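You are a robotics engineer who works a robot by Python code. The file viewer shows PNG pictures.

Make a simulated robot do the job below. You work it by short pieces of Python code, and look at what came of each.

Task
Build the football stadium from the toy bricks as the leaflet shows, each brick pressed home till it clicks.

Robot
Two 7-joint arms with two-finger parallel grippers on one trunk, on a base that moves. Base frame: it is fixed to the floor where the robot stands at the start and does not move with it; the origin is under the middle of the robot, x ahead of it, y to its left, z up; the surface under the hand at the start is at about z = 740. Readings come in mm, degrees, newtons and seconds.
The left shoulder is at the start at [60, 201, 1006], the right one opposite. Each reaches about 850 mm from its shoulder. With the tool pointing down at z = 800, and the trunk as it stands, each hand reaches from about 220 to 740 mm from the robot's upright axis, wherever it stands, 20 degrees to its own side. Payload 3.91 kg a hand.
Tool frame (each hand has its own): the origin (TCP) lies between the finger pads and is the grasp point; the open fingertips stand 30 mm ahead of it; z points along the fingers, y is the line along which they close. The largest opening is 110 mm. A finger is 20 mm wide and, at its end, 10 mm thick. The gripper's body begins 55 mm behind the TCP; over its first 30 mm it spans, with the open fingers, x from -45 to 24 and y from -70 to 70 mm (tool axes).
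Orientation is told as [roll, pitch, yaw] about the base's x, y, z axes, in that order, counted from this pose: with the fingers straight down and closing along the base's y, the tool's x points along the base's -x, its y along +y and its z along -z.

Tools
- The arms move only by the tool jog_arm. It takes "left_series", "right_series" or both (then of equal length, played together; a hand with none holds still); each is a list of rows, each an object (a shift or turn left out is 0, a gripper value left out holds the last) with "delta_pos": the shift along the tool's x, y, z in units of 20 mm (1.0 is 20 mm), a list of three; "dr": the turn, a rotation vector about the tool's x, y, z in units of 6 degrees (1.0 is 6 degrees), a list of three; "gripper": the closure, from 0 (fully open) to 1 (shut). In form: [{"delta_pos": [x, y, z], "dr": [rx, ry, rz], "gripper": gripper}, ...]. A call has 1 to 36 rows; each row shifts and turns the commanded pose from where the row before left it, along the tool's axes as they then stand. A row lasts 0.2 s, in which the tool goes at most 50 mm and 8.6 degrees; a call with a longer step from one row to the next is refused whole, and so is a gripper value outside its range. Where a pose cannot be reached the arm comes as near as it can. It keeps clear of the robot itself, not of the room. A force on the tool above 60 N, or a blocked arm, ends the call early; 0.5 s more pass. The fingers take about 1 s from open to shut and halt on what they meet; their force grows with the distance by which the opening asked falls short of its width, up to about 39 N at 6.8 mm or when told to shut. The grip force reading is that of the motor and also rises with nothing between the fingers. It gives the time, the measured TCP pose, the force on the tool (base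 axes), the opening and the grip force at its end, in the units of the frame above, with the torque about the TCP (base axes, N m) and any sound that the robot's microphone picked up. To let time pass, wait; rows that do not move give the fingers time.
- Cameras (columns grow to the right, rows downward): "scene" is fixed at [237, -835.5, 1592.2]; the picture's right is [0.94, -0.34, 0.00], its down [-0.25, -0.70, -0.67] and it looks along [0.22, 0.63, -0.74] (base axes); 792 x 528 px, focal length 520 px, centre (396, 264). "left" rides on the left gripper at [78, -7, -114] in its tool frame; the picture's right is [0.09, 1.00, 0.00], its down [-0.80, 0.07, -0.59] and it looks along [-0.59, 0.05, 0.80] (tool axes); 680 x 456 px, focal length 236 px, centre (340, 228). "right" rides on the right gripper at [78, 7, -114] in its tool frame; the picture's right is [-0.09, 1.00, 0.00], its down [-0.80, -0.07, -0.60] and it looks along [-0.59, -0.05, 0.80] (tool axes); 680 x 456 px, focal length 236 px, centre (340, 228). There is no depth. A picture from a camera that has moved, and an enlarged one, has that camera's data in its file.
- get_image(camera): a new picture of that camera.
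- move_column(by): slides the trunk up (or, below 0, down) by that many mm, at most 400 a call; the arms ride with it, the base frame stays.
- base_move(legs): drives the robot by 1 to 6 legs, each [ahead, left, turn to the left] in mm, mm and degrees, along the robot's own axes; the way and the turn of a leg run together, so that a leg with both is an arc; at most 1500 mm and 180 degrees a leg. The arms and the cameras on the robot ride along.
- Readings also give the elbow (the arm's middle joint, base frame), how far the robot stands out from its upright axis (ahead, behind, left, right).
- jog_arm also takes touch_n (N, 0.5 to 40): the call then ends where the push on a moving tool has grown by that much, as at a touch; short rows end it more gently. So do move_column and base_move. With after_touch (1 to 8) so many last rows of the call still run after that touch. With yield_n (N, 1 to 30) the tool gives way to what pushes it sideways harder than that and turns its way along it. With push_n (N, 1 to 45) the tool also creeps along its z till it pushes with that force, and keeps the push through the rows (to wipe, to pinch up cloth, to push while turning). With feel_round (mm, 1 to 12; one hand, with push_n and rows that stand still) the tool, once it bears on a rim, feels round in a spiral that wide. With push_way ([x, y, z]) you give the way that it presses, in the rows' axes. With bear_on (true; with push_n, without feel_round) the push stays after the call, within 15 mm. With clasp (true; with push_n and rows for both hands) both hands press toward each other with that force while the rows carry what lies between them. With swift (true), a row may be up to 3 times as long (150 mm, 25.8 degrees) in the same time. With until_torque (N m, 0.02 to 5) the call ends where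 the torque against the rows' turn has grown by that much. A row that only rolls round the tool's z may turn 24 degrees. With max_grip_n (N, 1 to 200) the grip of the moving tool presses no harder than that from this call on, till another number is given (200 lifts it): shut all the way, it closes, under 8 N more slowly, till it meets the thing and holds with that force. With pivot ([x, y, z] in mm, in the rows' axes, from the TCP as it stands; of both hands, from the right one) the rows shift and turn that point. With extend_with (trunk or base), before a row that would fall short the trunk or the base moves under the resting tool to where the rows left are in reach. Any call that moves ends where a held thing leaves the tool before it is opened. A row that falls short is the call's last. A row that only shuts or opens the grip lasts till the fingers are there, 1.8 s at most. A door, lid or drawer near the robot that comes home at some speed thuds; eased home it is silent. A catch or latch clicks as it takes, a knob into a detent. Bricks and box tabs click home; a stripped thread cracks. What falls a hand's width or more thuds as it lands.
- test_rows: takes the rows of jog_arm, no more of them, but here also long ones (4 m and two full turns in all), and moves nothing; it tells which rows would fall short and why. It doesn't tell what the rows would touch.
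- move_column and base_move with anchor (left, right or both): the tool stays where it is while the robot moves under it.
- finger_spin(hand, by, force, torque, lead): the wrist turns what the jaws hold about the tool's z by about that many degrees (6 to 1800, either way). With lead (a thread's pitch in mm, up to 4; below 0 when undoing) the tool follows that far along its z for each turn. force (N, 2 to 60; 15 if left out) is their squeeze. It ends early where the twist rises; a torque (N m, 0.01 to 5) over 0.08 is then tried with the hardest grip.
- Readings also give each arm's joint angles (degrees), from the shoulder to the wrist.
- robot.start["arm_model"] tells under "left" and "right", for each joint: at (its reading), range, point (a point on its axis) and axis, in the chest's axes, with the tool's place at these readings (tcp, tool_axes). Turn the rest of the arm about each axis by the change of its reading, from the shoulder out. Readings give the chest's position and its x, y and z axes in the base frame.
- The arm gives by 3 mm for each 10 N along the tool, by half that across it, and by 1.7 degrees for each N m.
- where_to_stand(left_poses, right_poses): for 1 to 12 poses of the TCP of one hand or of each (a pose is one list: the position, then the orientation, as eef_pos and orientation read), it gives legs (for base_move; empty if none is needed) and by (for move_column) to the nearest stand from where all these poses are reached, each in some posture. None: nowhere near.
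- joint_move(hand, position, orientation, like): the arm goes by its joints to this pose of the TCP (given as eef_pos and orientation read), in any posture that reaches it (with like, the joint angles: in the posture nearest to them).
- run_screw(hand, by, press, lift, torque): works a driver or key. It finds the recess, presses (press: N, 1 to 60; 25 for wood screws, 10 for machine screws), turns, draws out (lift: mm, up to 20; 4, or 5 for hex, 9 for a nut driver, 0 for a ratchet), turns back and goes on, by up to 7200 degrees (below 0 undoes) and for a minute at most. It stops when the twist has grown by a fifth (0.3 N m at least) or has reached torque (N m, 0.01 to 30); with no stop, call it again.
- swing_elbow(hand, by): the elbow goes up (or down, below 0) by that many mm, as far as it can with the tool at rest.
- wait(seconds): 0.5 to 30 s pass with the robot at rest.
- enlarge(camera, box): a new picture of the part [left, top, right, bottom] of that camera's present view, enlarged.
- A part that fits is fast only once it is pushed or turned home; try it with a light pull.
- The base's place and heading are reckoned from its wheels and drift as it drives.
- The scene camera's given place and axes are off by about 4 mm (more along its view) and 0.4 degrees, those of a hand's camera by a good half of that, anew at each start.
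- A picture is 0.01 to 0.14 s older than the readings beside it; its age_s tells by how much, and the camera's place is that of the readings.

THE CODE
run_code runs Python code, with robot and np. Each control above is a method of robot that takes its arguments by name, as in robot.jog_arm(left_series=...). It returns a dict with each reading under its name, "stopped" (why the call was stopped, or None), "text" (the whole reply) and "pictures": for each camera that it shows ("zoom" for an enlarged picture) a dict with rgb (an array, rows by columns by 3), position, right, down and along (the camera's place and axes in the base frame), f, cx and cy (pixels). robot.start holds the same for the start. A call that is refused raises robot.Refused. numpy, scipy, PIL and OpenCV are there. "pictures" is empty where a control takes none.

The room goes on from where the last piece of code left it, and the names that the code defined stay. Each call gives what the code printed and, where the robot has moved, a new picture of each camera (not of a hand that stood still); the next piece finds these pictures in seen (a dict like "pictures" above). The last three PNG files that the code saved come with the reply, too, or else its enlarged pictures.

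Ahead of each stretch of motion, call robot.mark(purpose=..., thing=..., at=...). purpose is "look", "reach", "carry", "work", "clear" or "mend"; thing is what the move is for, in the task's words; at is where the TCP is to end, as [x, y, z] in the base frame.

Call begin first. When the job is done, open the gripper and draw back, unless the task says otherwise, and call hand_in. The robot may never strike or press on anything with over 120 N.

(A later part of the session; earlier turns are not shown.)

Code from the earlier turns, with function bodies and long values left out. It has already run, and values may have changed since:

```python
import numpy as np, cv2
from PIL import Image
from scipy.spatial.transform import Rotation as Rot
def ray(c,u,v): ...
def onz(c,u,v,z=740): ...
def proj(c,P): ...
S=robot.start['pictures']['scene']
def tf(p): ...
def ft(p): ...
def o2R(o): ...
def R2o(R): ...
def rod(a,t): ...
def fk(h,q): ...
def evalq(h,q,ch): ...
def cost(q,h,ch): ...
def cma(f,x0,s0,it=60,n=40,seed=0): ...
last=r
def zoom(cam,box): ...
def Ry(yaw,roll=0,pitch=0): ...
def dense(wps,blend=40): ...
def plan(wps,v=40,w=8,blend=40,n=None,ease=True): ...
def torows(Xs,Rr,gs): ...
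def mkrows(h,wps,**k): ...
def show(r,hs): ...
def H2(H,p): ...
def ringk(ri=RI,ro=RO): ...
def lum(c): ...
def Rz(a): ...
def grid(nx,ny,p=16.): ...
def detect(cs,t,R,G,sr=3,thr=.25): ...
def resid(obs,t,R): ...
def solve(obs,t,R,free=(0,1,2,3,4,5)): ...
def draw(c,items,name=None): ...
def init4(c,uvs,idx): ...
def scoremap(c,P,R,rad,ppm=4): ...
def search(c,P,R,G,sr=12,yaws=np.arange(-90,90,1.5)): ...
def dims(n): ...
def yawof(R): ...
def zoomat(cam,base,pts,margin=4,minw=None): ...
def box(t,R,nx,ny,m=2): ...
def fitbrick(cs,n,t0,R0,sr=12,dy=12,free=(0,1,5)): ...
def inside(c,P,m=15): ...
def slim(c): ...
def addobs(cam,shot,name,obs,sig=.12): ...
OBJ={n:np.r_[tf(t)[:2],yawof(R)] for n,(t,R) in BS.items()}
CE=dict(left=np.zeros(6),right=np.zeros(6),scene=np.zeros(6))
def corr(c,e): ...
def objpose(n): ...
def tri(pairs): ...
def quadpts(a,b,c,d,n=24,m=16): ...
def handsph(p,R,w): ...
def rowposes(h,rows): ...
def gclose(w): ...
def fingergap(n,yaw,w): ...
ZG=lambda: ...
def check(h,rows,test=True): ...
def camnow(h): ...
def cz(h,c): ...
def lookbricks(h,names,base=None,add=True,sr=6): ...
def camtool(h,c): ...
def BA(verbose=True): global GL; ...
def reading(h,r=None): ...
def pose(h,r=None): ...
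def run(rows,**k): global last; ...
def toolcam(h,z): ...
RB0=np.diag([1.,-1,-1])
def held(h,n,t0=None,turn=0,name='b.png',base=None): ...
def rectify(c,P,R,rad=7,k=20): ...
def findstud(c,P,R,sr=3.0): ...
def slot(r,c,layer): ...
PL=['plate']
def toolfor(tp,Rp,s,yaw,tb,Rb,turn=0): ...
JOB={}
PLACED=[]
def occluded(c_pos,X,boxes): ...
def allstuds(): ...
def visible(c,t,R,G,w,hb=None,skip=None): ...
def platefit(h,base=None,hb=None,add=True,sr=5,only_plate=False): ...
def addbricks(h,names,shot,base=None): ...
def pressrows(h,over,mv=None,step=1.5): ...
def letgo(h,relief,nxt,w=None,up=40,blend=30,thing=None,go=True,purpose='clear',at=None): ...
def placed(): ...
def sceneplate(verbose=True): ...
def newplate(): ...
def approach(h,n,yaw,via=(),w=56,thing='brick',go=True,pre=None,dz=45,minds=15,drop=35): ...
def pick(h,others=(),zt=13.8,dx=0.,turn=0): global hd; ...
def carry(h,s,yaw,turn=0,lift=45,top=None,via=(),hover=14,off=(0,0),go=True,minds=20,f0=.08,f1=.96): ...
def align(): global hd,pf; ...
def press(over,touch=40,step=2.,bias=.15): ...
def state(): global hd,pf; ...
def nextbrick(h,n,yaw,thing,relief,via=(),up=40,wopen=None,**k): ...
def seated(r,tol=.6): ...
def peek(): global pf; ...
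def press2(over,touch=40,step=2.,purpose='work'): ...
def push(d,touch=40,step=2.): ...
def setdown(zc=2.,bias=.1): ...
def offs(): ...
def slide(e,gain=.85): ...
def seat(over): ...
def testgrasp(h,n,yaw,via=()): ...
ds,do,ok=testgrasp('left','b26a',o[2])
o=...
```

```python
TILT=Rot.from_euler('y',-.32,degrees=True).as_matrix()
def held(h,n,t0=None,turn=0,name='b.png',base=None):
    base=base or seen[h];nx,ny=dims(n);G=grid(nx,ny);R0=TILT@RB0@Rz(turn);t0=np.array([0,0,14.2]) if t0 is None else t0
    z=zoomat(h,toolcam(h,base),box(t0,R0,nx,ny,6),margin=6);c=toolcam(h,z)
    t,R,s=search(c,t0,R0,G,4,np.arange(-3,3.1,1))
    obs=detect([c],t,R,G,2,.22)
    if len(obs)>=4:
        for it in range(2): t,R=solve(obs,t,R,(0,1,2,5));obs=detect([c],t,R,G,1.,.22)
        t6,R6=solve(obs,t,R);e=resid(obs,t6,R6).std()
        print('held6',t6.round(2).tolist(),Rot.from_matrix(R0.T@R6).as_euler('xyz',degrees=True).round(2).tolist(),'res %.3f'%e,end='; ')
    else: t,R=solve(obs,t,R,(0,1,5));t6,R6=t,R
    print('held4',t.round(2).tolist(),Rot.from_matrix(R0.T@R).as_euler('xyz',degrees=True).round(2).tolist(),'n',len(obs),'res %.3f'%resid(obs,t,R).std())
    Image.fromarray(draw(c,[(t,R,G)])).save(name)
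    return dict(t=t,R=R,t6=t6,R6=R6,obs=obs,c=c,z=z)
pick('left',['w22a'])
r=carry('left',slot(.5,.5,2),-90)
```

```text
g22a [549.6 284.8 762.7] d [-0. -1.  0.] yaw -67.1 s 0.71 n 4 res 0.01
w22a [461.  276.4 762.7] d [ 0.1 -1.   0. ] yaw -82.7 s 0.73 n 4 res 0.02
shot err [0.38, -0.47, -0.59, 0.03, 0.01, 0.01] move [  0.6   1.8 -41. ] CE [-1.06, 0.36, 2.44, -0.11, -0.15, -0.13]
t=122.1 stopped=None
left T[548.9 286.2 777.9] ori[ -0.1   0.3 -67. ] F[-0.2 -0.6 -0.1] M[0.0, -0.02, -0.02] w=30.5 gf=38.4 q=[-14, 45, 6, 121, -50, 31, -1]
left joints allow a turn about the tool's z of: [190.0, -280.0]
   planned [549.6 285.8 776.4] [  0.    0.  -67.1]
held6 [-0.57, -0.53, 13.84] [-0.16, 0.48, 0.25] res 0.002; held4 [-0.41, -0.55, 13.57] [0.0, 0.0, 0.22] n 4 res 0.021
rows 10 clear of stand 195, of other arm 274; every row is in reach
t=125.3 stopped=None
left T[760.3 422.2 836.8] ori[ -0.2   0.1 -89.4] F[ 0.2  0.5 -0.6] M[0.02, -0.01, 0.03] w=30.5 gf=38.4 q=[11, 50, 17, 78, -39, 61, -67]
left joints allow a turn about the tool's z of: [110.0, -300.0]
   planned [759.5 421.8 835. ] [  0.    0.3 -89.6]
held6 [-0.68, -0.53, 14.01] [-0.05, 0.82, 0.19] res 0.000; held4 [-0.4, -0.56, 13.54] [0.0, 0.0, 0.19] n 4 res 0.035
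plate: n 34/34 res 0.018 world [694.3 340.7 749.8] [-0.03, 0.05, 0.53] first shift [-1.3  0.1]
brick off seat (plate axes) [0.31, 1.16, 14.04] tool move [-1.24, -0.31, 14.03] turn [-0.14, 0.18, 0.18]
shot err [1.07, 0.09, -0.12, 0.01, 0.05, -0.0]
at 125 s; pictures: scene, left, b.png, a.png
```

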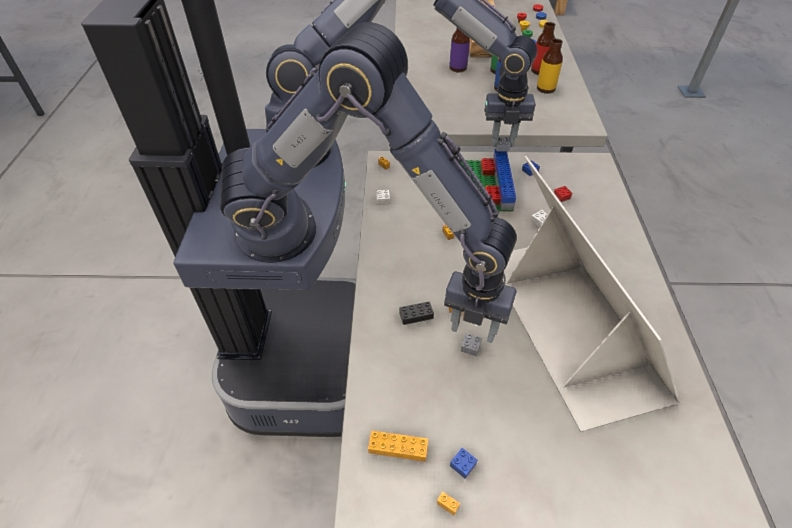

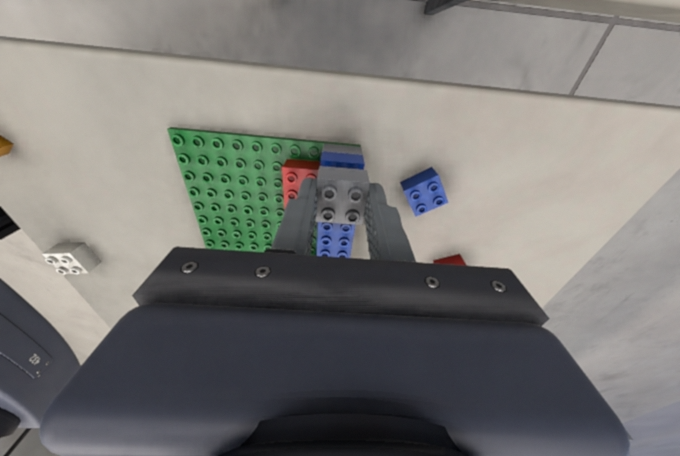

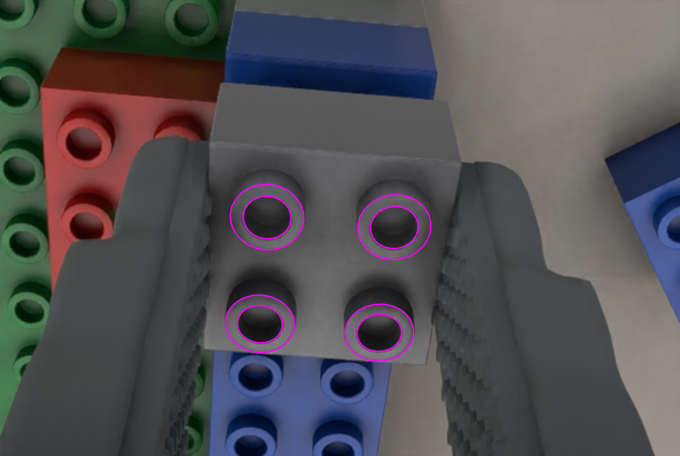

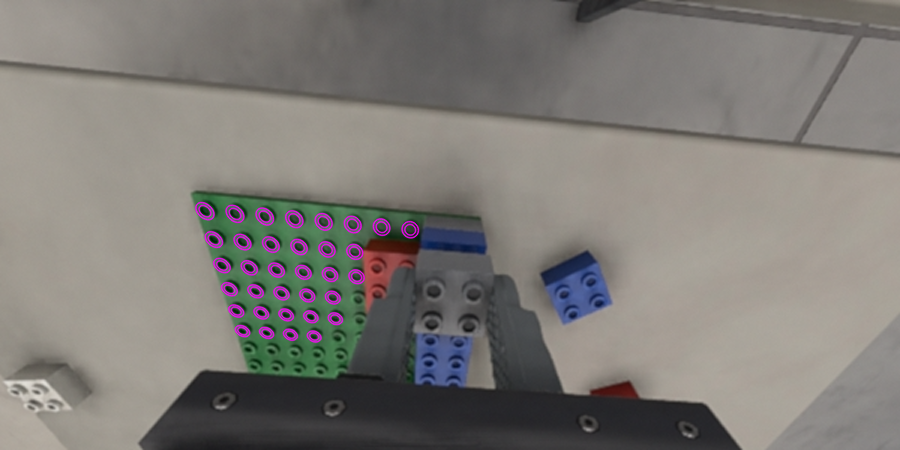

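```python
if seat(7):
    o=OBJ['g22b'];r=nextbrick('left','g22b',o[2]-90,'grey 2x2 brick',6,via=[(ft([700,260,860]),None,gclose(52))],drop=18,dz=40,minds=22)
    newplate()
```

```text
t=126.6 stopped=None
left T[759.5 421.4 825. ] ori[  0.1   0.7 -89.4] F[-2.2  1.1  3.9] M[0.0, 0.03, -0.02] w=30.5 gf=38.6 q=[10, 51, 17, 78, -40, 59, -66]
left joints allow a turn about the tool's z of: [120.0, -300.0]
   planned [759.3 421.8 823. ] [ -0.    0.3 -89.6]
held6 [-0.52, -0.39, 13.87] [0.06, 0.71, 0.18] res 0.001; held4 [-0.29, -0.41, 13.49] [0.0, 0.0, 0.22] n 4 res 0.031
plate: n 35/35 res 0.024 world [694.3 341.6 750. ] [0.06, 0.03, 0.61] first shift [-1.4  0.8]
brick off seat free [-0.07, -0.4, 3.11] [-0.42, -0.06, 0.02]
brick off seat level [-0.08, -0.26, 3.35] [0.0, 0.0, 0.01]
t=128.1 stopped=None
left T[759.4 420.7 822.7] ori[  0.1   0.6 -89.4] F[-3.   3.3 17.3] M[0.02, 0.21, -0.04] w=30.5 gf=38.1 q=[10, 51, 16, 78, -40, 59, -66]
left joints allow a turn about the tool's z of: [120.0, -300.0]
   planned [759.3 421.9 814. ] [ -0.    0.3 -89.6]
held6 [-0.51, -0.4, 13.83] [0.08, 0.77, 0.21] res 0.003; held4 [-0.25, -0.42, 13.42] [0.0, 0.0, 0.25] n 4 res 0.033
plate: n 35/35 res 0.022 world [694.9 341.  750.1] [0.05, -0.06, 0.73] first shift [-0.9  0. ]
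brick off seat free [-0.03, -0.38, 0.1] [-0.48, 0.01, 0.08]
brick off seat level [-0.04, -0.23, 0.36] [0.0, 0.0, 0.09]
NOT SEATED
at 128 s; pictures: scene, left, b.png
```

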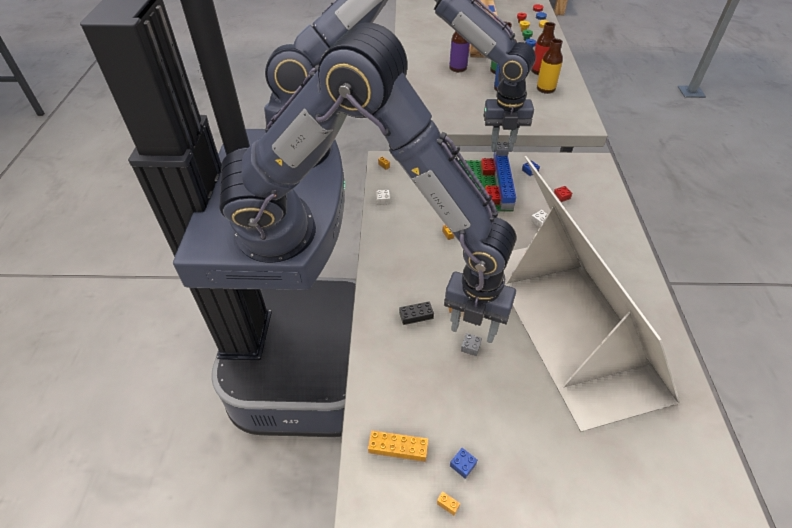

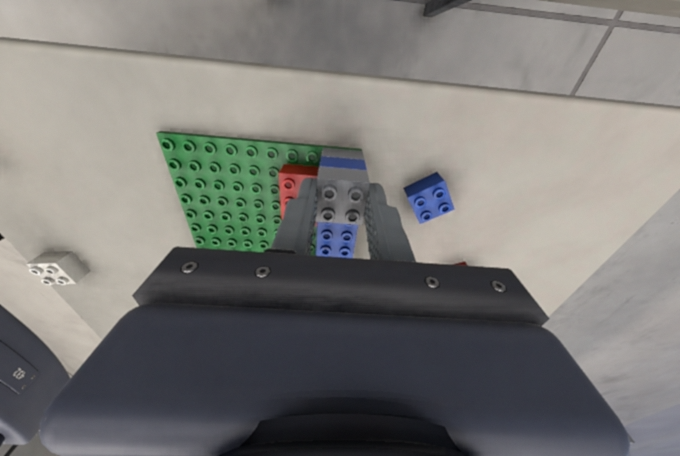

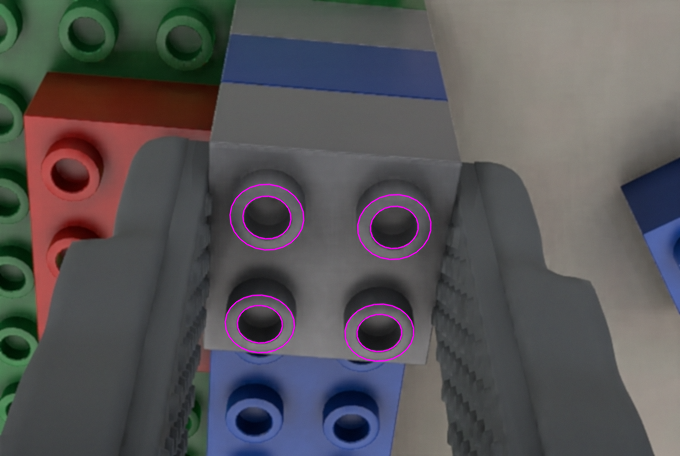

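```python
print([l for l in last['text'].split('\n') if 'heard' in l or 'mean' in l])
r=push(4);print(seated(r))
```

```text
['left_mean force: [-2.64, 3.19, 16.94]', 'right_mean force: [-0.17, -0.14, 0.06]']
t=129.1 stopped=None
left T[759.6 421.  822.5] ori[ -0.2   0.2 -89.4] F[-4.3  3.3 25.5] M[-0.05, 0.28, -0.07] w=30.5 gf=38.8 q=[11, 51, 17, 78, -40, 59, -67]
left joints allow a turn about the tool's z of: [120.0, -300.0]
heard: click
   planned [759.3 421.9 810. ] [ -0.    0.3 -89.6]
held6 [-0.54, -0.39, 13.88] [0.13, 0.8, 0.16] res 0.006; held4 [-0.29, -0.42, 13.45] [0.0, 0.0, 0.21] n 4 res 0.035
plate: n 34/34 res 0.021 world [695.9 340.6 749.8] [0.0, 0.03, 0.63] first shift [ 0.3 -0.2]
brick off seat free [0.07, -0.27, -0.2] [-0.91, 0.17, -0.01]
brick off seat level [0.04, 0.02, 0.3] [-0.0, 0.0, 0.05]
SEATED
True
at 129 s; pictures: scene, b.png
```

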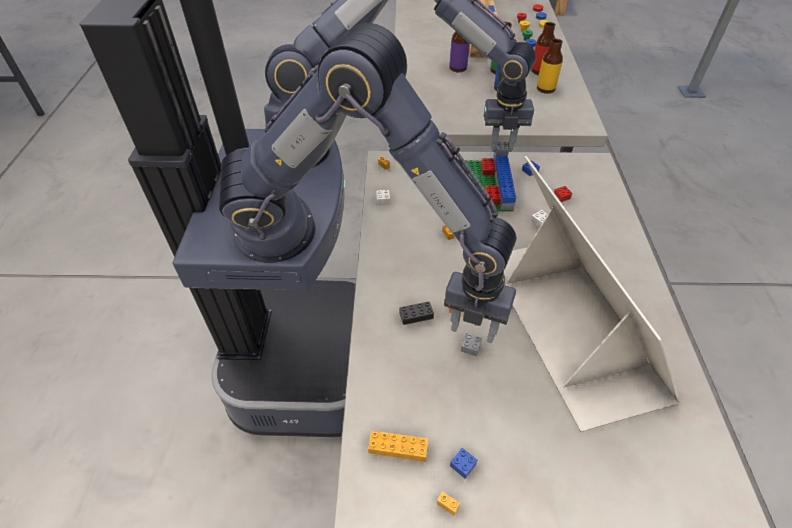

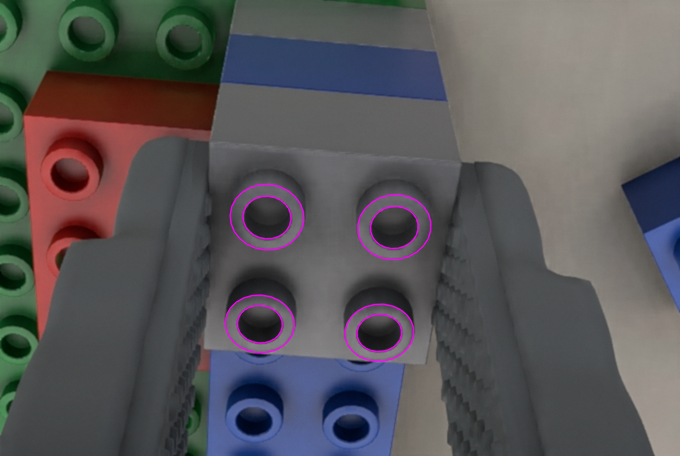

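```python
o=OBJ['g22b'];r=nextbrick('left','g22b',o[2]-90,'grey 2x2 brick',10.5,via=[(ft([700,260,860]),None,gclose(52))],drop=18,dz=40,minds=22)
newplate()
if r is not None:
    pick('left')
    r=carry('left',slot(.5,5.5,2),-90,lift=55,via=[(700,270,855)])
```

```text
finger gap (np.float64(33.8), 'o12b')
rows 12 clear of stand 40, of other arm 167; every row is in reach
t=130.3 stopped=None
left T[758.6 420.8 820.7] ori[ -0.2   0.2 -89.4] F[0.  0.4 0.7] M[0.0, -0.02, -0.02] w=45.4 gf=0.1 q=[11, 51, 17, 78, -40, 59, -67]
left joints allow a turn about the tool's z of: [120.0, -300.0]
   planned [759.3 421.8 820.5] [ -0.    0.3 -89.6]
t=133.8 stopped=None
left T[691.3 194.1 814.7] ori[  0.1   0.1 -95.1] F[ 0.3 -0.1 -0.4] M[-0.01, -0.02, -0.01] w=56.4 gf=0.0 q=[-13, 59, 19, 84, -43, 56, -41]
left joints allow a turn about the tool's z of: [140.0, -280.0]
   planned [691.1 195.5 816.8] [  0.    0.  -95.2]
scene plate [695.6, 340.8, 749.82] 0.75 model [695.71, 340.84, 0.58] 3 116 0.01
g22b [690.4 194.1 762.6] d [-0.7 -1.4  0. ] yaw -5.1 s 0.73 n 4 res 0.01
shot err [0.53, -0.89, -0.44, 0.04, 0.02, 0.01] move [ -0.3   0.8 -37.8] CE [-0.9, 0.16, 2.28, -0.1, -0.13, -0.14]
t=135.5 stopped=None
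left T[689.6 194.3 778.8] ori[ -0.3   0.2 -95.1] F[-0.1  0.1  0.6] M[-0.02, -0.01, 0.01] w=30.5 gf=39.1 q=[-12, 62, 17, 84, -44, 53, -40]
left joints allow a turn about the tool's z of: [140.0, -280.0]
   planned [691.  195.5 776.4] [  0.    0.  -95.2]
held6 [-1.16, -0.37, 15.49] [-0.32, 0.24, 0.22] res 0.014; held4 [-1.07, -0.38, 15.34] [0.0, 0.0, 0.15] n 4 res 0.021
rows 8 clear of stand 39, of other arm 162; every row is in reach
t=137.7 stopped=None
left T[759.7 345.4 838.2] ori[ -0.1   0.5 -89.6] F[-0.2  0.   0.2] M[0.01, 0.02, 0.07] w=30.5 gf=39.1 q=[3, 53, 19, 77, -40, 62, -58]
left joints allow a turn about the tool's z of: [120.0, -290.0]
   planned [759.9 342.7 836.7] [ -0.    0.3 -89.4]
held6 [-1.1, -0.36, 15.39] [-0.23, 0.79, 0.22] res 0.001; held4 [-0.84, -0.39, 14.95] [0.0, 0.0, 0.18] n 4 res 0.035
plate: n 80/81 res 0.021 world [695.  339.8 750.6] [0.03, -0.01, 0.62] first shift [-0.7 -1.1]
brick off seat (plate axes) [-1.05, 2.53, 16.15] tool move [-2.62, 1.06, 16.13] turn [-0.09, -0.09, -0.08]
shot err [0.45, -1.1, -0.11, 0.0, 0.07, -0.08]
at 138 s; pictures: scene, left, b.png, a.png
```

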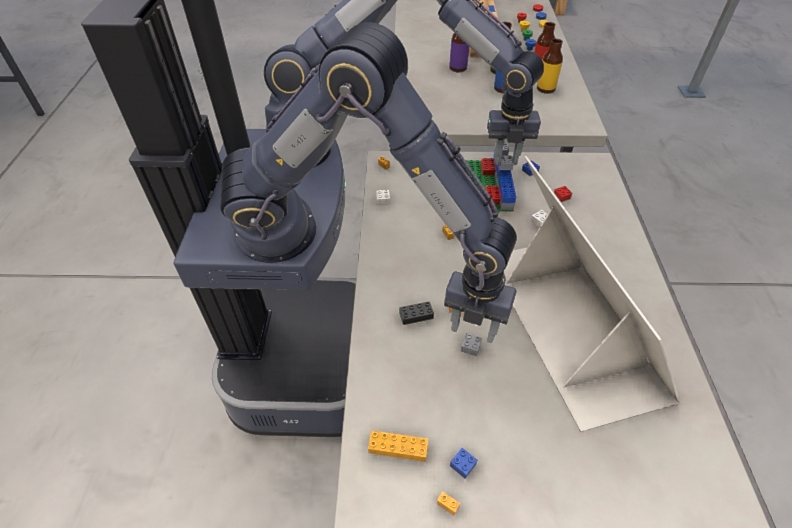

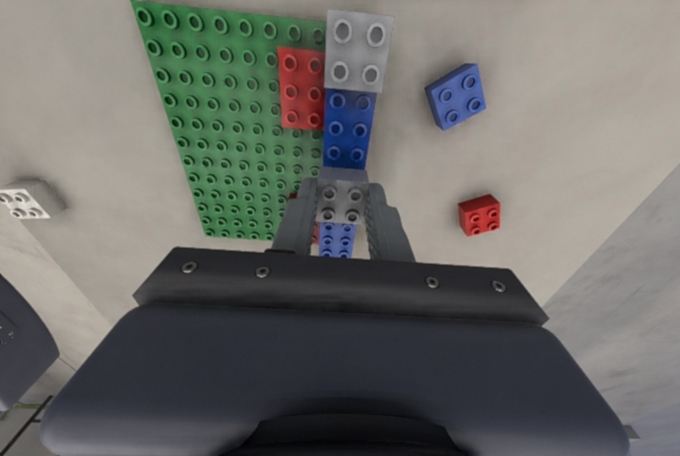

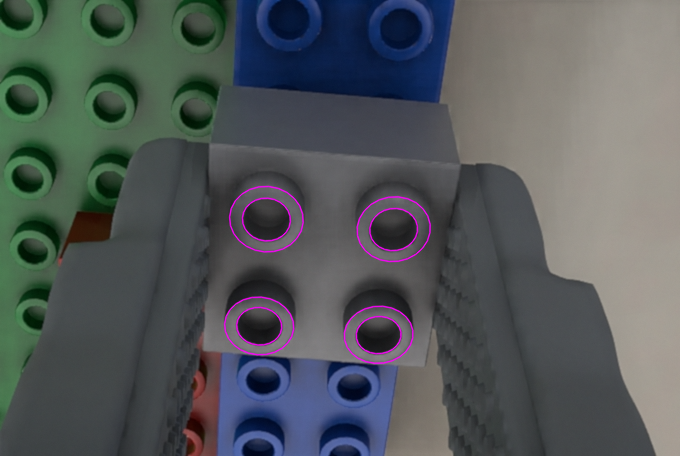

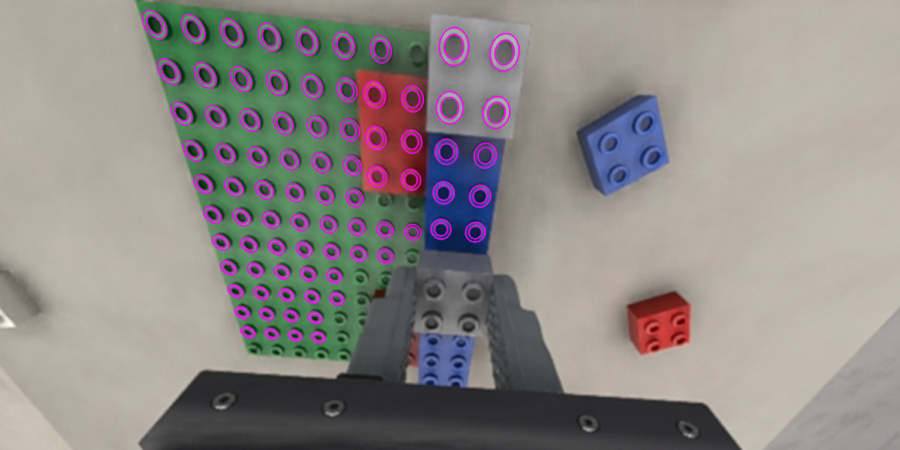

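```python
def newplate():
    try:
        tp,Rp=objpose(PL[0]);c=corr(zoom('scene',[425,135,535,215]),CE['scene']);G=allstuds()
        boxes=[(tp+Rp@(s-[0,0,14.2]),Rp,np.array([nx*8,ny*8,9.6])) for n,s,nx,ny in PLACED]
        G=G[[not any(occluded(c['position'],tp+Rp@(g+d),boxes) for d in([4,0,0],[-4,0,0],[0,-4.6,0])) for g in G]];t,R=tp,Rp
        for sr in(4,1.5):
            obs=detect([c],t,R,G,sr,.35);t,R=solve(obs,t,R,(0,1,5))
        good=len(obs)>=18
    except Exception as e: good=False;obs=[]
    k='plate%d'%(len([n for n in OBJ if n.startswith('plate')]))
    if good:
        OBJ[k]=np.r_[tf(t)[:2],yawof(R)];G2=np.array([[x,y,0.] for x in(-60,60) for y in(-70,70)])
        addobs('scene','s_',k,[(S,g,proj(corr(S,CE['scene']),t+R@g)) for g in G2],.08 if len(obs)>60 else .2)
    else: OBJ[k]=OBJ[PL[0]].copy()
    PL[0]=k;print('plate now',OBJ[k].round(2).tolist(),'scene studs',len(obs))
def retreat(h,relief,W,up=40,wopen=None):
    placed();rows=letgo(h,relief,W,w=wopen,up=up);ds,do,ok=check(h,rows)
    if ok and ds>20 and do>30:
        robot.mark(purpose='clear',thing=JOB['thing'],at=list(W[-1][0]));return run({h:rows})
    print('NOT RUN')
if seat(11):
    r=retreat('left',10,[(ft([520,440,865]),Ry(-83),gclose(56))]);newplate()
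```

```text
t=138.9 stopped=None
left T[761. 341. 828.] ori[ -0.2   0.3 -89.7] F[-0.1  0.2  6. ] M[0.01, 0.14, -0.02] w=30.5 gf=39.0 q=[3, 54, 18, 76, -41, 61, -58]
left joints allow a turn about the tool's z of: [120.0, -290.0]
   planned [759.9 342.3 824.6] [  0.    0.4 -89.5]
held6 [-0.99, -0.35, 15.47] [-0.05, 0.65, 0.17] res 0.004; held4 [-0.77, -0.37, 15.1] [0.0, 0.0, 0.17] n 4 res 0.028
plate: n 76/79 res 0.022 world [695.2 341.8 749.3] [0.1, 0.04, 0.65] first shift [-0.   1.3]
brick off seat free [0.66, -1.09, 4.29] [-0.64, -0.03, -0.09]
brick off seat level [0.65, -0.88, 4.65] [0.0, 0.0, -0.09]
t=139.6 stopped=None
left T[760.8 341.1 828. ] ori[ -0.1   0.3 -89.7] F[ 0.3 -0.6  4.9] M[-0.09, 0.04, 0.01] w=30.5 gf=38.8 q=[3, 54, 18, 77, -41, 61, -57]
left joints allow a turn about the tool's z of: [120.0, -290.0]
   planned [759.3 343.  824.6] [  0.    0.4 -89.5]
held6 [-1.0, -0.34, 15.48] [-0.25, 0.75, 0.26] res 0.005; held4 [-0.74, -0.37, 15.04] [0.0, 0.0, 0.22] n 4 res 0.034
plate: n 77/80 res 0.020 world [695.7 341.3 750.8] [-0.0, 0.03, 0.55] first shift [-0.   0.3]
brick off seat free [0.62, -1.06, 4.29] [-0.84, -0.32, 0.02]
brick off seat level [0.6, -0.77, 4.77] [-0.0, 0.0, -0.04]
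t=140.4 stopped=None
left T[760.2 342.7 826.3] ori[ -0.1   0.3 -89.7] F[ 0.4 -1.   3.6] M[-0.03, 0.03, 0.03] w=30.5 gf=38.9 q=[3, 54, 18, 77, -41, 61, -57]
left joints allow a turn about the tool's z of: [120.0, -290.0]
   planned [758.8 343.7 824.6] [  0.    0.4 -89.5]
held6 [-0.95, -0.35, 15.4] [-0.25, 0.76, 0.23] res 0.003; held4 [-0.69, -0.37, 14.97] [0.0, 0.0, 0.19] n 4 res 0.034
plate: n 81/83 res 0.022 world [694.4 340.8 750.2] [0.01, 0.02, 0.56] first shift [-1.  0.]
brick off seat free [-0.08, -0.09, 3.26] [-0.78, -0.27, -0.03]
brick off seat level [-0.11, 0.17, 3.7] [-0.0, 0.0, -0.08]
t=142.3 stopped=None
left T[759.1 342.7 822.9] ori[ -0.1   0.3 -89.7] F[-0.9  1.9 25.7] M[0.04, 0.21, 0.0] w=30.5 gf=39.1 q=[3, 55, 18, 76, -41, 60, -58]
left joints allow a turn about the tool's z of: [120.0, -290.0]
heard: click
   planned [758.8 343.7 811.6] [  0.    0.4 -89.5]
held6 [-1.01, -0.34, 15.49] [-0.2, 0.82, 0.27] res 0.001; held4 [-0.74, -0.37, 15.03] [0.0, 0.0, 0.23] n 4 res 0.036
plate: n 77/79 res 0.021 world [695.2 341.6 749.7] [-0.02, 0.02, 0.63] first shift [-0.1  1. ]
brick off seat free [-0.07, -0.13, 0.04] [-0.9, -0.25, 0.0]
brick off seat level [-0.1, 0.17, 0.55] [0.0, 0.0, -0.04]
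SEATED
rows 12 clear of stand 165, of other arm 317; every row is in reach
t=145.5 stopped=None
left T[520.4 438.1 864.5] ori[  0.1  -0.2 -83.1] F[-0.4  0.6 -0.5] M[0.01, -0.01, 0.01] w=55.1 gf=0.0 q=[16, 15, 16, 130, -38, 41, -54]
left joints allow a turn about the tool's z of: [140.0, -330.0]
   planned [520. 440. 865.] [  0.   0. -83.]
plate now [695.63, 340.91, 0.64] scene studs 49
at 146 s; pictures: scene, left, b.png
```

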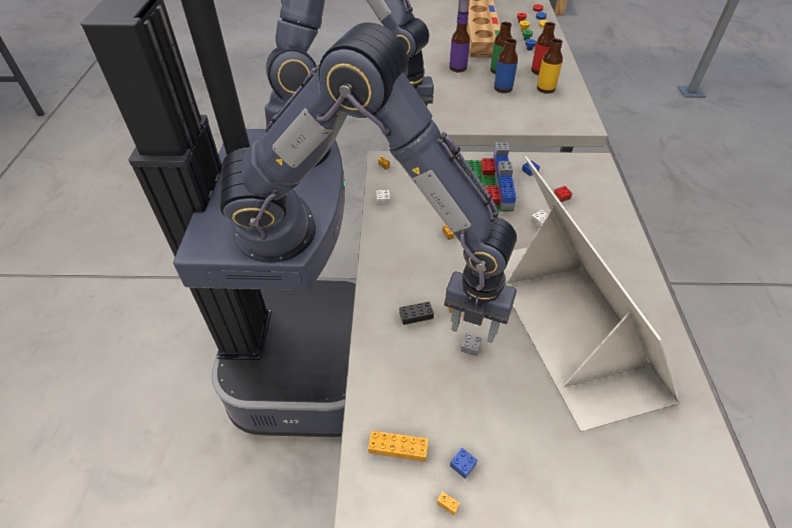

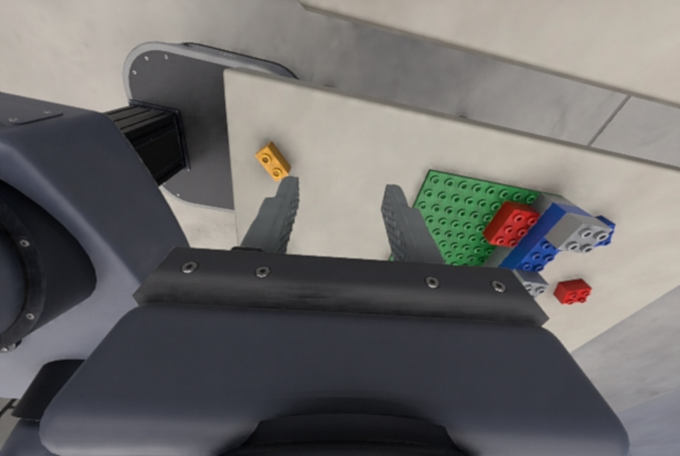

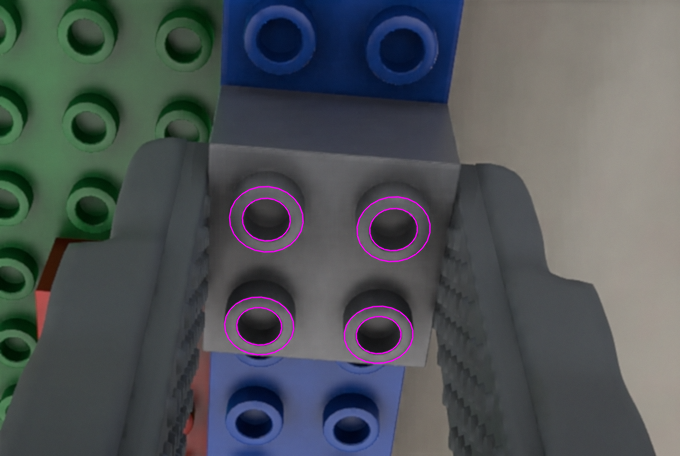

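```python
def setdown(zc=2.,bias=.1,gain=.72):
    h=JOB['h'];pt,Rt=JOB['mv'];up=JOB['up'];H0=-(pt@up);off=JOB['off'];b=np.zeros(3)
    if np.linalg.norm(off)>0: b=JOB['Rp']@np.r_[off/np.linalg.norm(off)*bias,0]
    b=b+JOB['Rp']@np.r_[np.clip((JOB['e'][:2]-off)*(1-gain),-.7,.7),0]
    assert np.linalg.norm(pt+up*H0)<10 and Rot.from_matrix(Rt).magnitude()<np.radians(3)
    lat=pt+up*H0;Xs=[np.zeros(3),lat*.85+b-up*(H0-8.5)*.55,pt+b+up*8,pt+b+up*6,pt+b+up*4,pt+b+up*zc]
    rows=torows(np.array(Xs),np.array([np.eye(3)]+[Rt]*(len(Xs)-1)),np.ones(len(Xs)))
    robot.mark(purpose='carry',thing=JOB['thing'],at=list(JOB['pt']));JOB['zc']=zc
    r=run({h:rows},touch_n=12);assert r['stopped'] is None
    state();return offs()
def seat(over):
    e=setdown()
    for i in range(3):
        if np.linalg.norm(e[:2])<.55 and e[2]<4.9: break
        assert np.linalg.norm(e[:2])<3 and e[2]<6
        e=slide(e,1.35)
    else: assert np.linalg.norm(e[:2])<.55
    JOB['over']=over;r=push(over+JOB['zc']);return seated(r)
pick('right',['o12c','k24'])
r=carry('right',slot(.5,10.5,2),-90,via=[(615,60,845),(650,200,856)])
```

```text
g22c [ 649.3 -141.5  762.6] d [-0.1  0.4  0. ] yaw -19.1 s 0.76 n 4 res 0.01
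o12c [626.2 -51.3 762.6] d [0.1 0.5 0. ] yaw 7.3 s 0.77 n 2 res 0.01
k24 [544.4 -70.3 762.6] d [0.1 0.5 0. ] yaw 15.8 s 0.62 n 8 res 0.02
shot err [0.18, 0.29, 0.07, -0.0, 0.03, -0.06] move [  1.2  -0.5 -38.8] CE [-0.79, 0.7, -4.04, -0.03, 0.08, -0.03]
t=147.4 stopped=None
right T[ 649.5 -140.   776.2] ori[   0.4   -0.1 -109.3] F[-0.4 -0.1  0.2] M[-0.01, -0.01, 0.02] w=30.2 gf=38.8 q=[-3, 43, -32, 100, 4, 34, 86]
right joints allow a turn about the tool's z of: [130.0, -310.0]
   planned [ 649.4 -142.   776.5] [   0.    0. -109.]
held6 [-0.21, 0.11, 13.29] [0.15, 0.29, 0.1] res 0.014; held4 [-0.1, 0.12, 13.1] [0.0, 0.0, 0.14] n 4 res 0.019
rows 15 clear of stand 56, of other arm 114; every row is in reach
t=151.6 stopped=None
right T[762.2 261.9 834.5] ori[  0.4   0.2 -89.5] F[-0.3 -0.9  1.2] M[0.02, -0.01, -0.01] w=30.2 gf=38.7 q=[-38, 70, -24, 58, 5, 63, 114]
right joints allow a turn about the tool's z of: [70.0, -310.0]
   planned [760.4 261.7 834.5] [  0.    0.3 -89.5]
held6 [-0.22, 0.12, 13.35] [0.11, 0.43, 0.15] res 0.006; held4 [-0.07, 0.13, 13.11] [0.0, 0.0, 0.16] n 4 res 0.020
plate: n 65/65 res 0.022 world [697.6 339.9 751. ] [0.1, 0.01, 0.66] first shift [ 1.6 -1.2]
brick off seat (plate axes) [1.23, 0.56, 12.1] tool move [-0.63, -1.22, 12.08] turn [0.41, 0.23, 0.06]
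shot err [-1.78, -1.27, 0.27, -0.05, -0.01, 0.02]
at 152 s; pictures: scene, right, b.png, a.png
```

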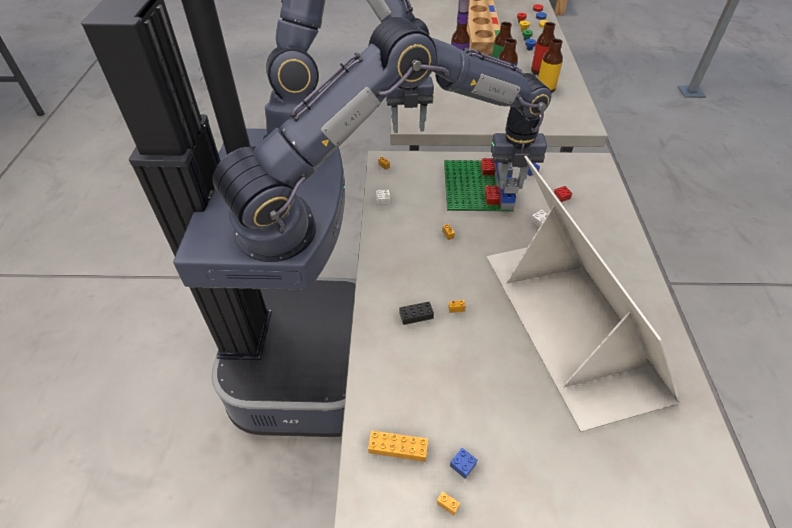

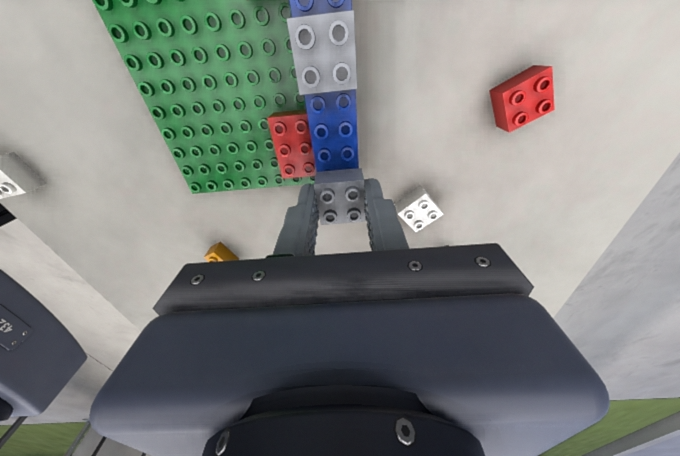

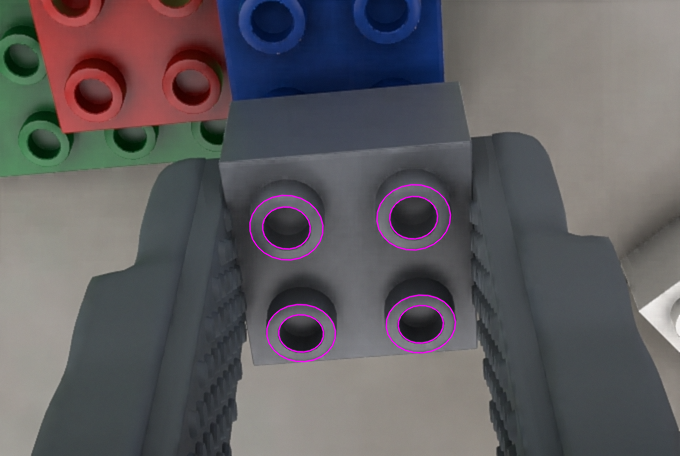

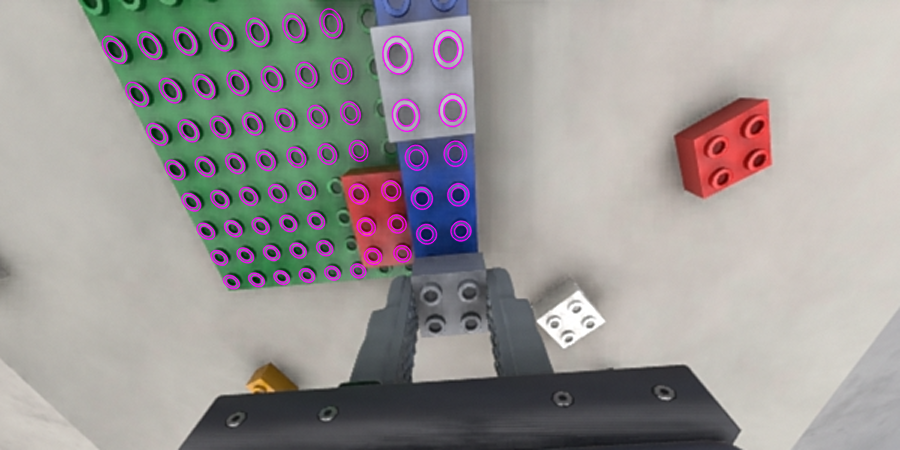

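```python
if seat(11):
    o=OBJ['k24'];r=nextbrick('right','k24',o[2]-180,'black 2x4 brick',10,via=[(ft([620,170,858]),Ry(-100),gclose(52)),(ft([560,0,845]),Ry(-145),gclose(56))],drop=8,dz=40,minds=25)
    newplate()
```

```text
t=152.9 stopped=None
right T[760.9 261.4 824.1] ori[ -0.2   0.  -89.6] F[-0.2  0.6  2.4] M[-0.02, -0.03, -0.01] w=30.2 gf=39.2 q=[-37, 71, -23, 58, 5, 62, 114]
right joints allow a turn about the tool's z of: [70.0, -310.0]
   planned [761.  261.6 822.7] [ -0.    0.4 -89.5]
held6 [-0.11, 0.02, 13.17] [0.27, 0.26, 0.05] res 0.008; held4 [-0.01, 0.03, 13.0] [0.0, 0.0, 0.11] n 4 res 0.018
plate: n 64/65 res 0.022 world [696.6 341.2 750. ] [-0.01, 0.04, 0.53] first shift [0.9 0.4]
brick off seat free [0.13, -0.09, 3.65] [-0.54, 0.42, -0.02]
brick off seat level [0.15, 0.11, 3.98] [0.0, 0.0, 0.08]
t=154.9 stopped=None
right T[760.5 261.9 820.9] ori[  0.1   0.  -89.5] F[-2.1 -0.5 22.4] M[-0.07, 0.2, 0.0] w=30.2 gf=38.2 q=[-37, 71, -23, 58, 5, 62, 114]
right joints allow a turn about the tool's z of: [70.0, -310.0]
heard: click
   planned [761.  261.7 809.7] [ -0.    0.4 -89.5]
held6 [-0.2, -0.01, 13.34] [0.29, 0.41, 0.07] res 0.002; held4 [-0.05, 0.0, 13.1] [0.0, 0.0, 0.14] n 4 res 0.022
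plate: n 64/65 res 0.022 world [696.2 341.3 748.8] [0.09, 0.03, 0.55] first shift [1.1 0.7]
brick off seat free [0.05, -0.12, -0.05] [-0.78, 0.24, -0.02]
brick off seat level [0.07, 0.16, 0.41] [0.0, 0.0, 0.03]
SEATED
finger gap (np.float64(59.8), 'o12c')
rows 18 clear of stand 55, of other arm 120; every row is in reach
t=156.1 stopped=None
right T[761.3 260.9 821.4] ori[ -0.3   0.2 -89.6] F[ 0.4 -0.3  0.6] M[0.01, -0.03, 0.01] w=45.5 gf=0.1 q=[-37, 71, -23, 58, 5, 62, 114]
right joints allow a turn about the tool's z of: [70.0, -310.0]
   planned [761.  261.6 819.7] [ -0.    0.4 -89.5]
t=159.6 stopped=None
right T[541.9 -71.5 819.2] ori[   0.    -0.3 -164.2] F[ 0.8 -0.2 -0.7] M[-0.02, 0.0, 0.0] w=54.9 gf=0.0 q=[-30, 34, -51, 126, 14, 27, 137]
right joints allow a turn about the tool's z of: [80.0, -360.0]
   planned [544.3 -70.8 816.9] [   0.     0.  -164.2]
plate now [695.71, 340.8, 0.61] scene studs 112
at 160 s; pictures: scene, right, b.png
```

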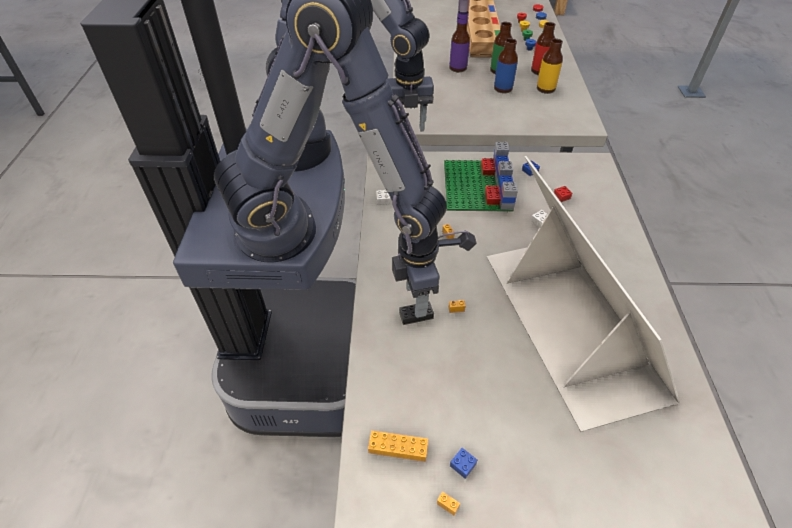

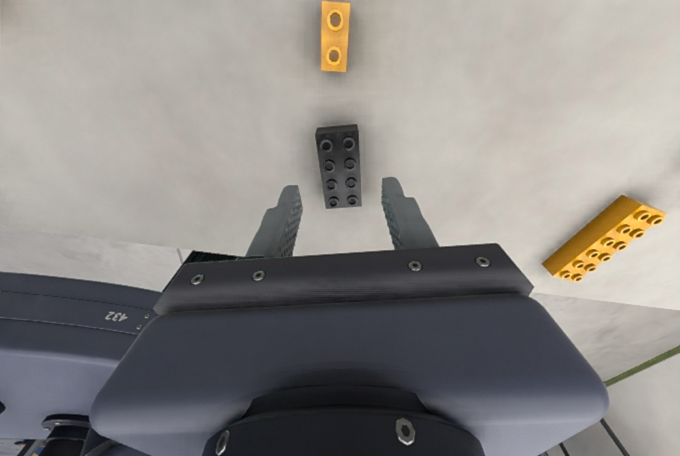

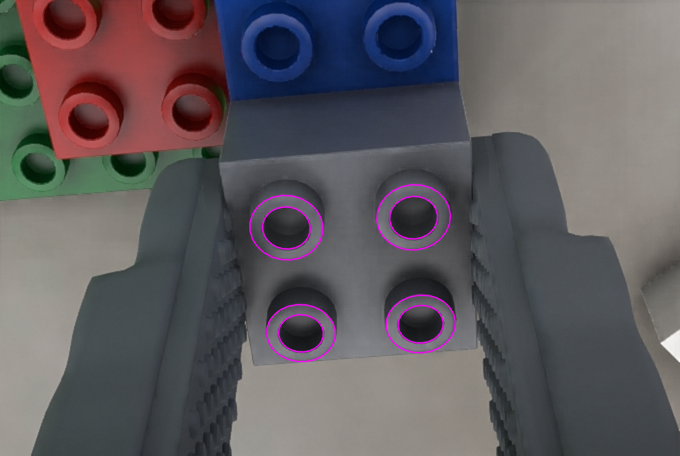

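```python
pick('right',['o12c','o26'])
r=carry('right',slot(.5,5.5,3),-90,via=[(590,100,855),(660,230,876)],f0=.15,f1=1.)
```

```text
k24 [544.5 -69.9 762.7] d [0.2 1.  0. ] yaw 15.8 s 0.54 n 8 res 0.03
o12c [625.9 -50.9 762.7] d [-0.2  0.9  0. ] yaw 7.4 s 0.75 n 2 res 0.03
o26 [ 515.7 -341.9  762.7] d [0.  1.6 0. ] yaw -6.7 s 0.63 n 12 res 0.04
shot err [0.78, 0.47, -0.4, 0.03, -0.0, -0.03] move [  2.5   0.8 -41.1] CE [-0.8, 0.69, -4.06, -0.04, 0.07, -0.01]
t=161.7 stopped=None
right T[545.2 -70.7 776.8] ori[   0.2    0.3 -164.4] F[-0.4 -1.3  1.2] M[-0.03, -0.04, 0.0] w=30.2 gf=39.1 q=[-21, 39, -43, 126, 19, 19, 133]
right joints allow a turn about the tool's z of: [80.0, -360.0]
   planned [544.3 -70.8 776.5] [   0.     0.  -164.2]
held6 [0.49, 0.12, 13.71] [0.12, 0.11, 0.17] res 0.022; held4 [0.55, 0.12, 13.61] [0.0, 0.0, 0.17] n 8 res 0.023
rows 16 clear of stand 65, of other arm 105; every row is in reach
t=165.3 stopped=None
right T[760.3 342.1 853.7] ori[  0.1   0.2 -89.9] F[ 0.6 -0.4  0.8] M[-0.01, -0.01, -0.04] w=30.2 gf=39.0 q=[-41, 78, -24, 40, 7, 74, 122]
right joints allow a turn about the tool's z of: [60.0, -310.0]
   planned [759.6 340.9 854.3] [  0.    0.3 -89.6]
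held6 [0.47, 0.09, 13.8] [0.18, 0.14, 0.17] res 0.016; held4 [0.56, 0.09, 13.64] [0.0, 0.0, 0.17] n 8 res 0.021
plate: n 77/77 res 0.017 world [697.  340.4 749.7] [0.04, 0.06, 0.57] first shift [ 1.4 -0.4]
brick off seat (plate axes) [0.92, 0.79, 13.15] tool move [-0.91, -0.95, 13.15] turn [0.13, 0.39, -0.31]
shot err [-1.15, -0.23, -0.47, -0.03, 0.03, -0.0]
at 165 s; pictures: scene, right, b.png, a.png
```

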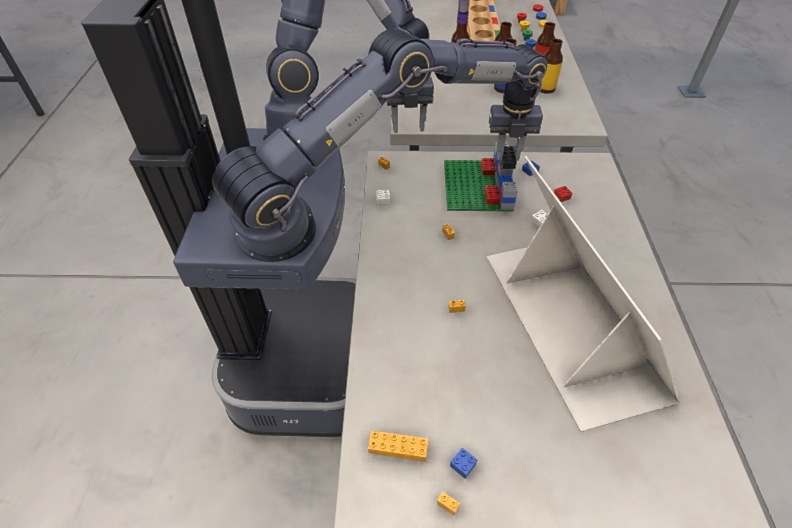

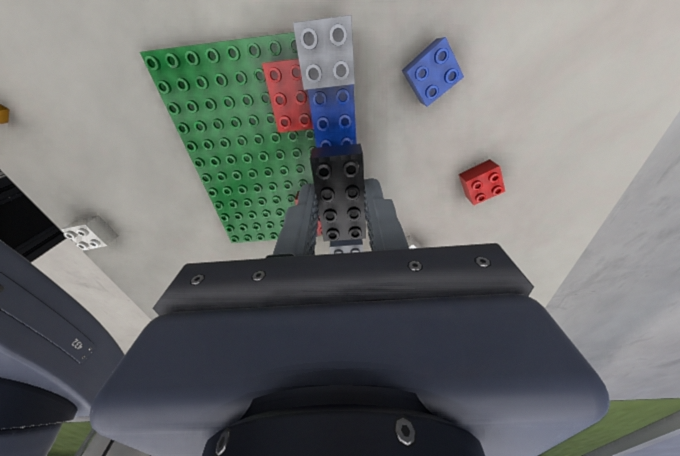

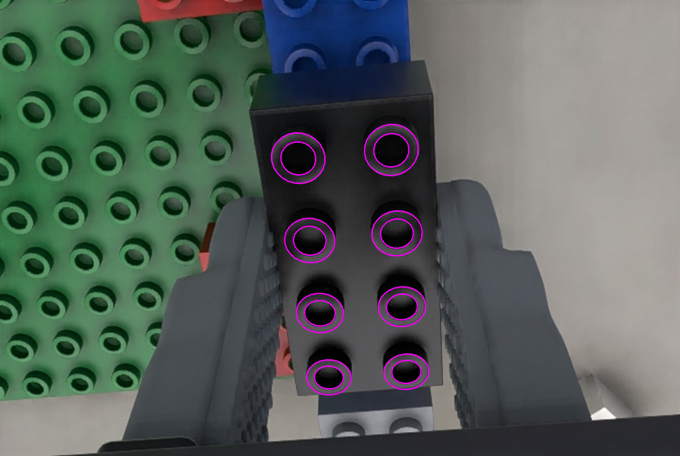

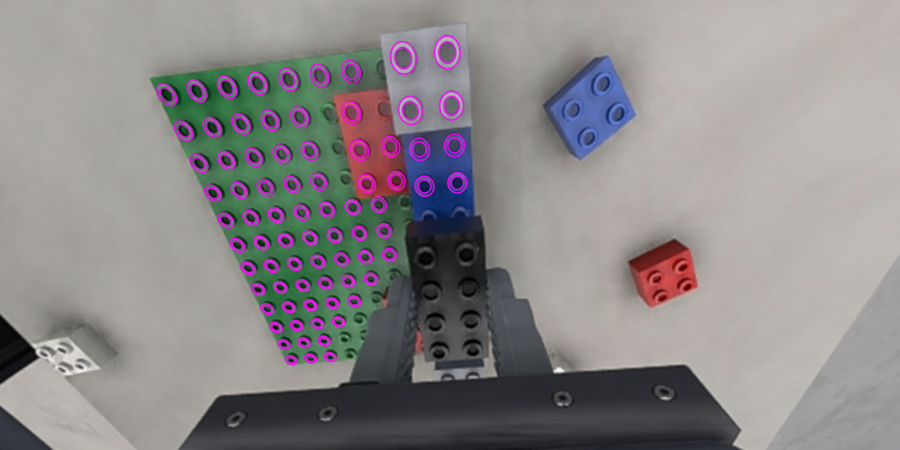

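```python
if seat(11):
    o=OBJ['b22a'];r=nextbrick('right','b22a',o[2],'blue 2x2 brick',10,via=[(ft([625,200,875]),Ry(-80),gclose(52)),(ft([610,-100,855]),Ry(-55),gclose(56))],drop=10,dz=40,minds=25)
    newplate()
```

```text
t=166.6 stopped=None
right T[761.4 340.5 844.3] ori[  0.2   0.6 -89.6] F[-0.4  0.7  2. ] M[-0.01, 0.02, 0.0] w=30.2 gf=39.5 q=[-41, 78, -23, 42, 7, 72, 121]
right joints allow a turn about the tool's z of: [60.0, -310.0]
   planned [760.1 341.1 842.5] [  0.1   0.5 -89.6]
held6 [0.52, 0.03, 13.68] [0.12, 0.09, 0.14] res 0.016; held4 [0.57, 0.03, 13.59] [0.0, 0.0, 0.14] n 8 res 0.018
plate: n 76/77 res 0.019 world [696.5 340.3 749.5] [0.04, 0.08, 0.53] first shift [ 0.9 -0.4]
brick off seat free [-0.15, -0.11, 4.04] [0.16, -0.18, 0.17]
brick off seat level [-0.16, -0.21, 3.88] [0.0, 0.0, 0.17]
t=168.5 stopped=None
right T[760.3 340.8 841.1] ori[  0.3   0.5 -89.6] F[-3.3 -1.3 22.5] M[-0.06, 0.21, 0.01] w=30.2 gf=38.9 q=[-41, 79, -23, 41, 7, 72, 121]
right joints allow a turn about the tool's z of: [60.0, -310.0]
heard: click
   planned [760.2 341.2 829.5] [  0.1   0.5 -89.6]
held6 [0.46, 0.02, 13.77] [0.16, 0.14, 0.12] res 0.013; held4 [0.54, 0.03, 13.62] [0.0, 0.0, 0.13] n 8 res 0.018
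plate: n 76/76 res 0.020 world [696.1 340.9 751.1] [0.01, 0.09, 0.58] first shift [-0.2 -0.3]
brick off seat free [-0.14, -0.12, 0.18] [0.06, -0.24, 0.18]
brick off seat level [-0.14, -0.16, 0.11] [-0.0, 0.0, 0.17]
SEATED
finger gap (np.float64(19.1), 'o12d')
rows 25 clear of stand 61, of other arm 83; every row is in reach
t=169.4 stopped=None
right T[760.1 340.9 839.7] ori[  0.2   0.5 -89.6] F[-0.7 -0.7 -0.3] M[0.0, 0.02, 0.02] w=45.3 gf=0.1 q=[-41, 79, -23, 42, 7, 72, 121]
right joints allow a turn about the tool's z of: [60.0, -310.0]
   planned [760.2 341.1 839.5] [  0.1   0.5 -89.6]
t=174.9 stopped=None
right T[ 623.4 -369.2  816.5] ori[  0.2   0.1 -39.2] F[-0.1  0.4 -0.4] M[-0.02, 0.01, 0.03] w=56.5 gf=0.0 q=[33, 40, -17, 73, -4, 54, -4]
right joints allow a turn about the tool's z of: [210.0, -190.0]
   planned [ 622.  -368.4  816.9] [ -0.    0.  -39.4]
plate now [696.45, 340.8, 0.59] scene studs 112
at 175 s; pictures: scene, right, b.png
```

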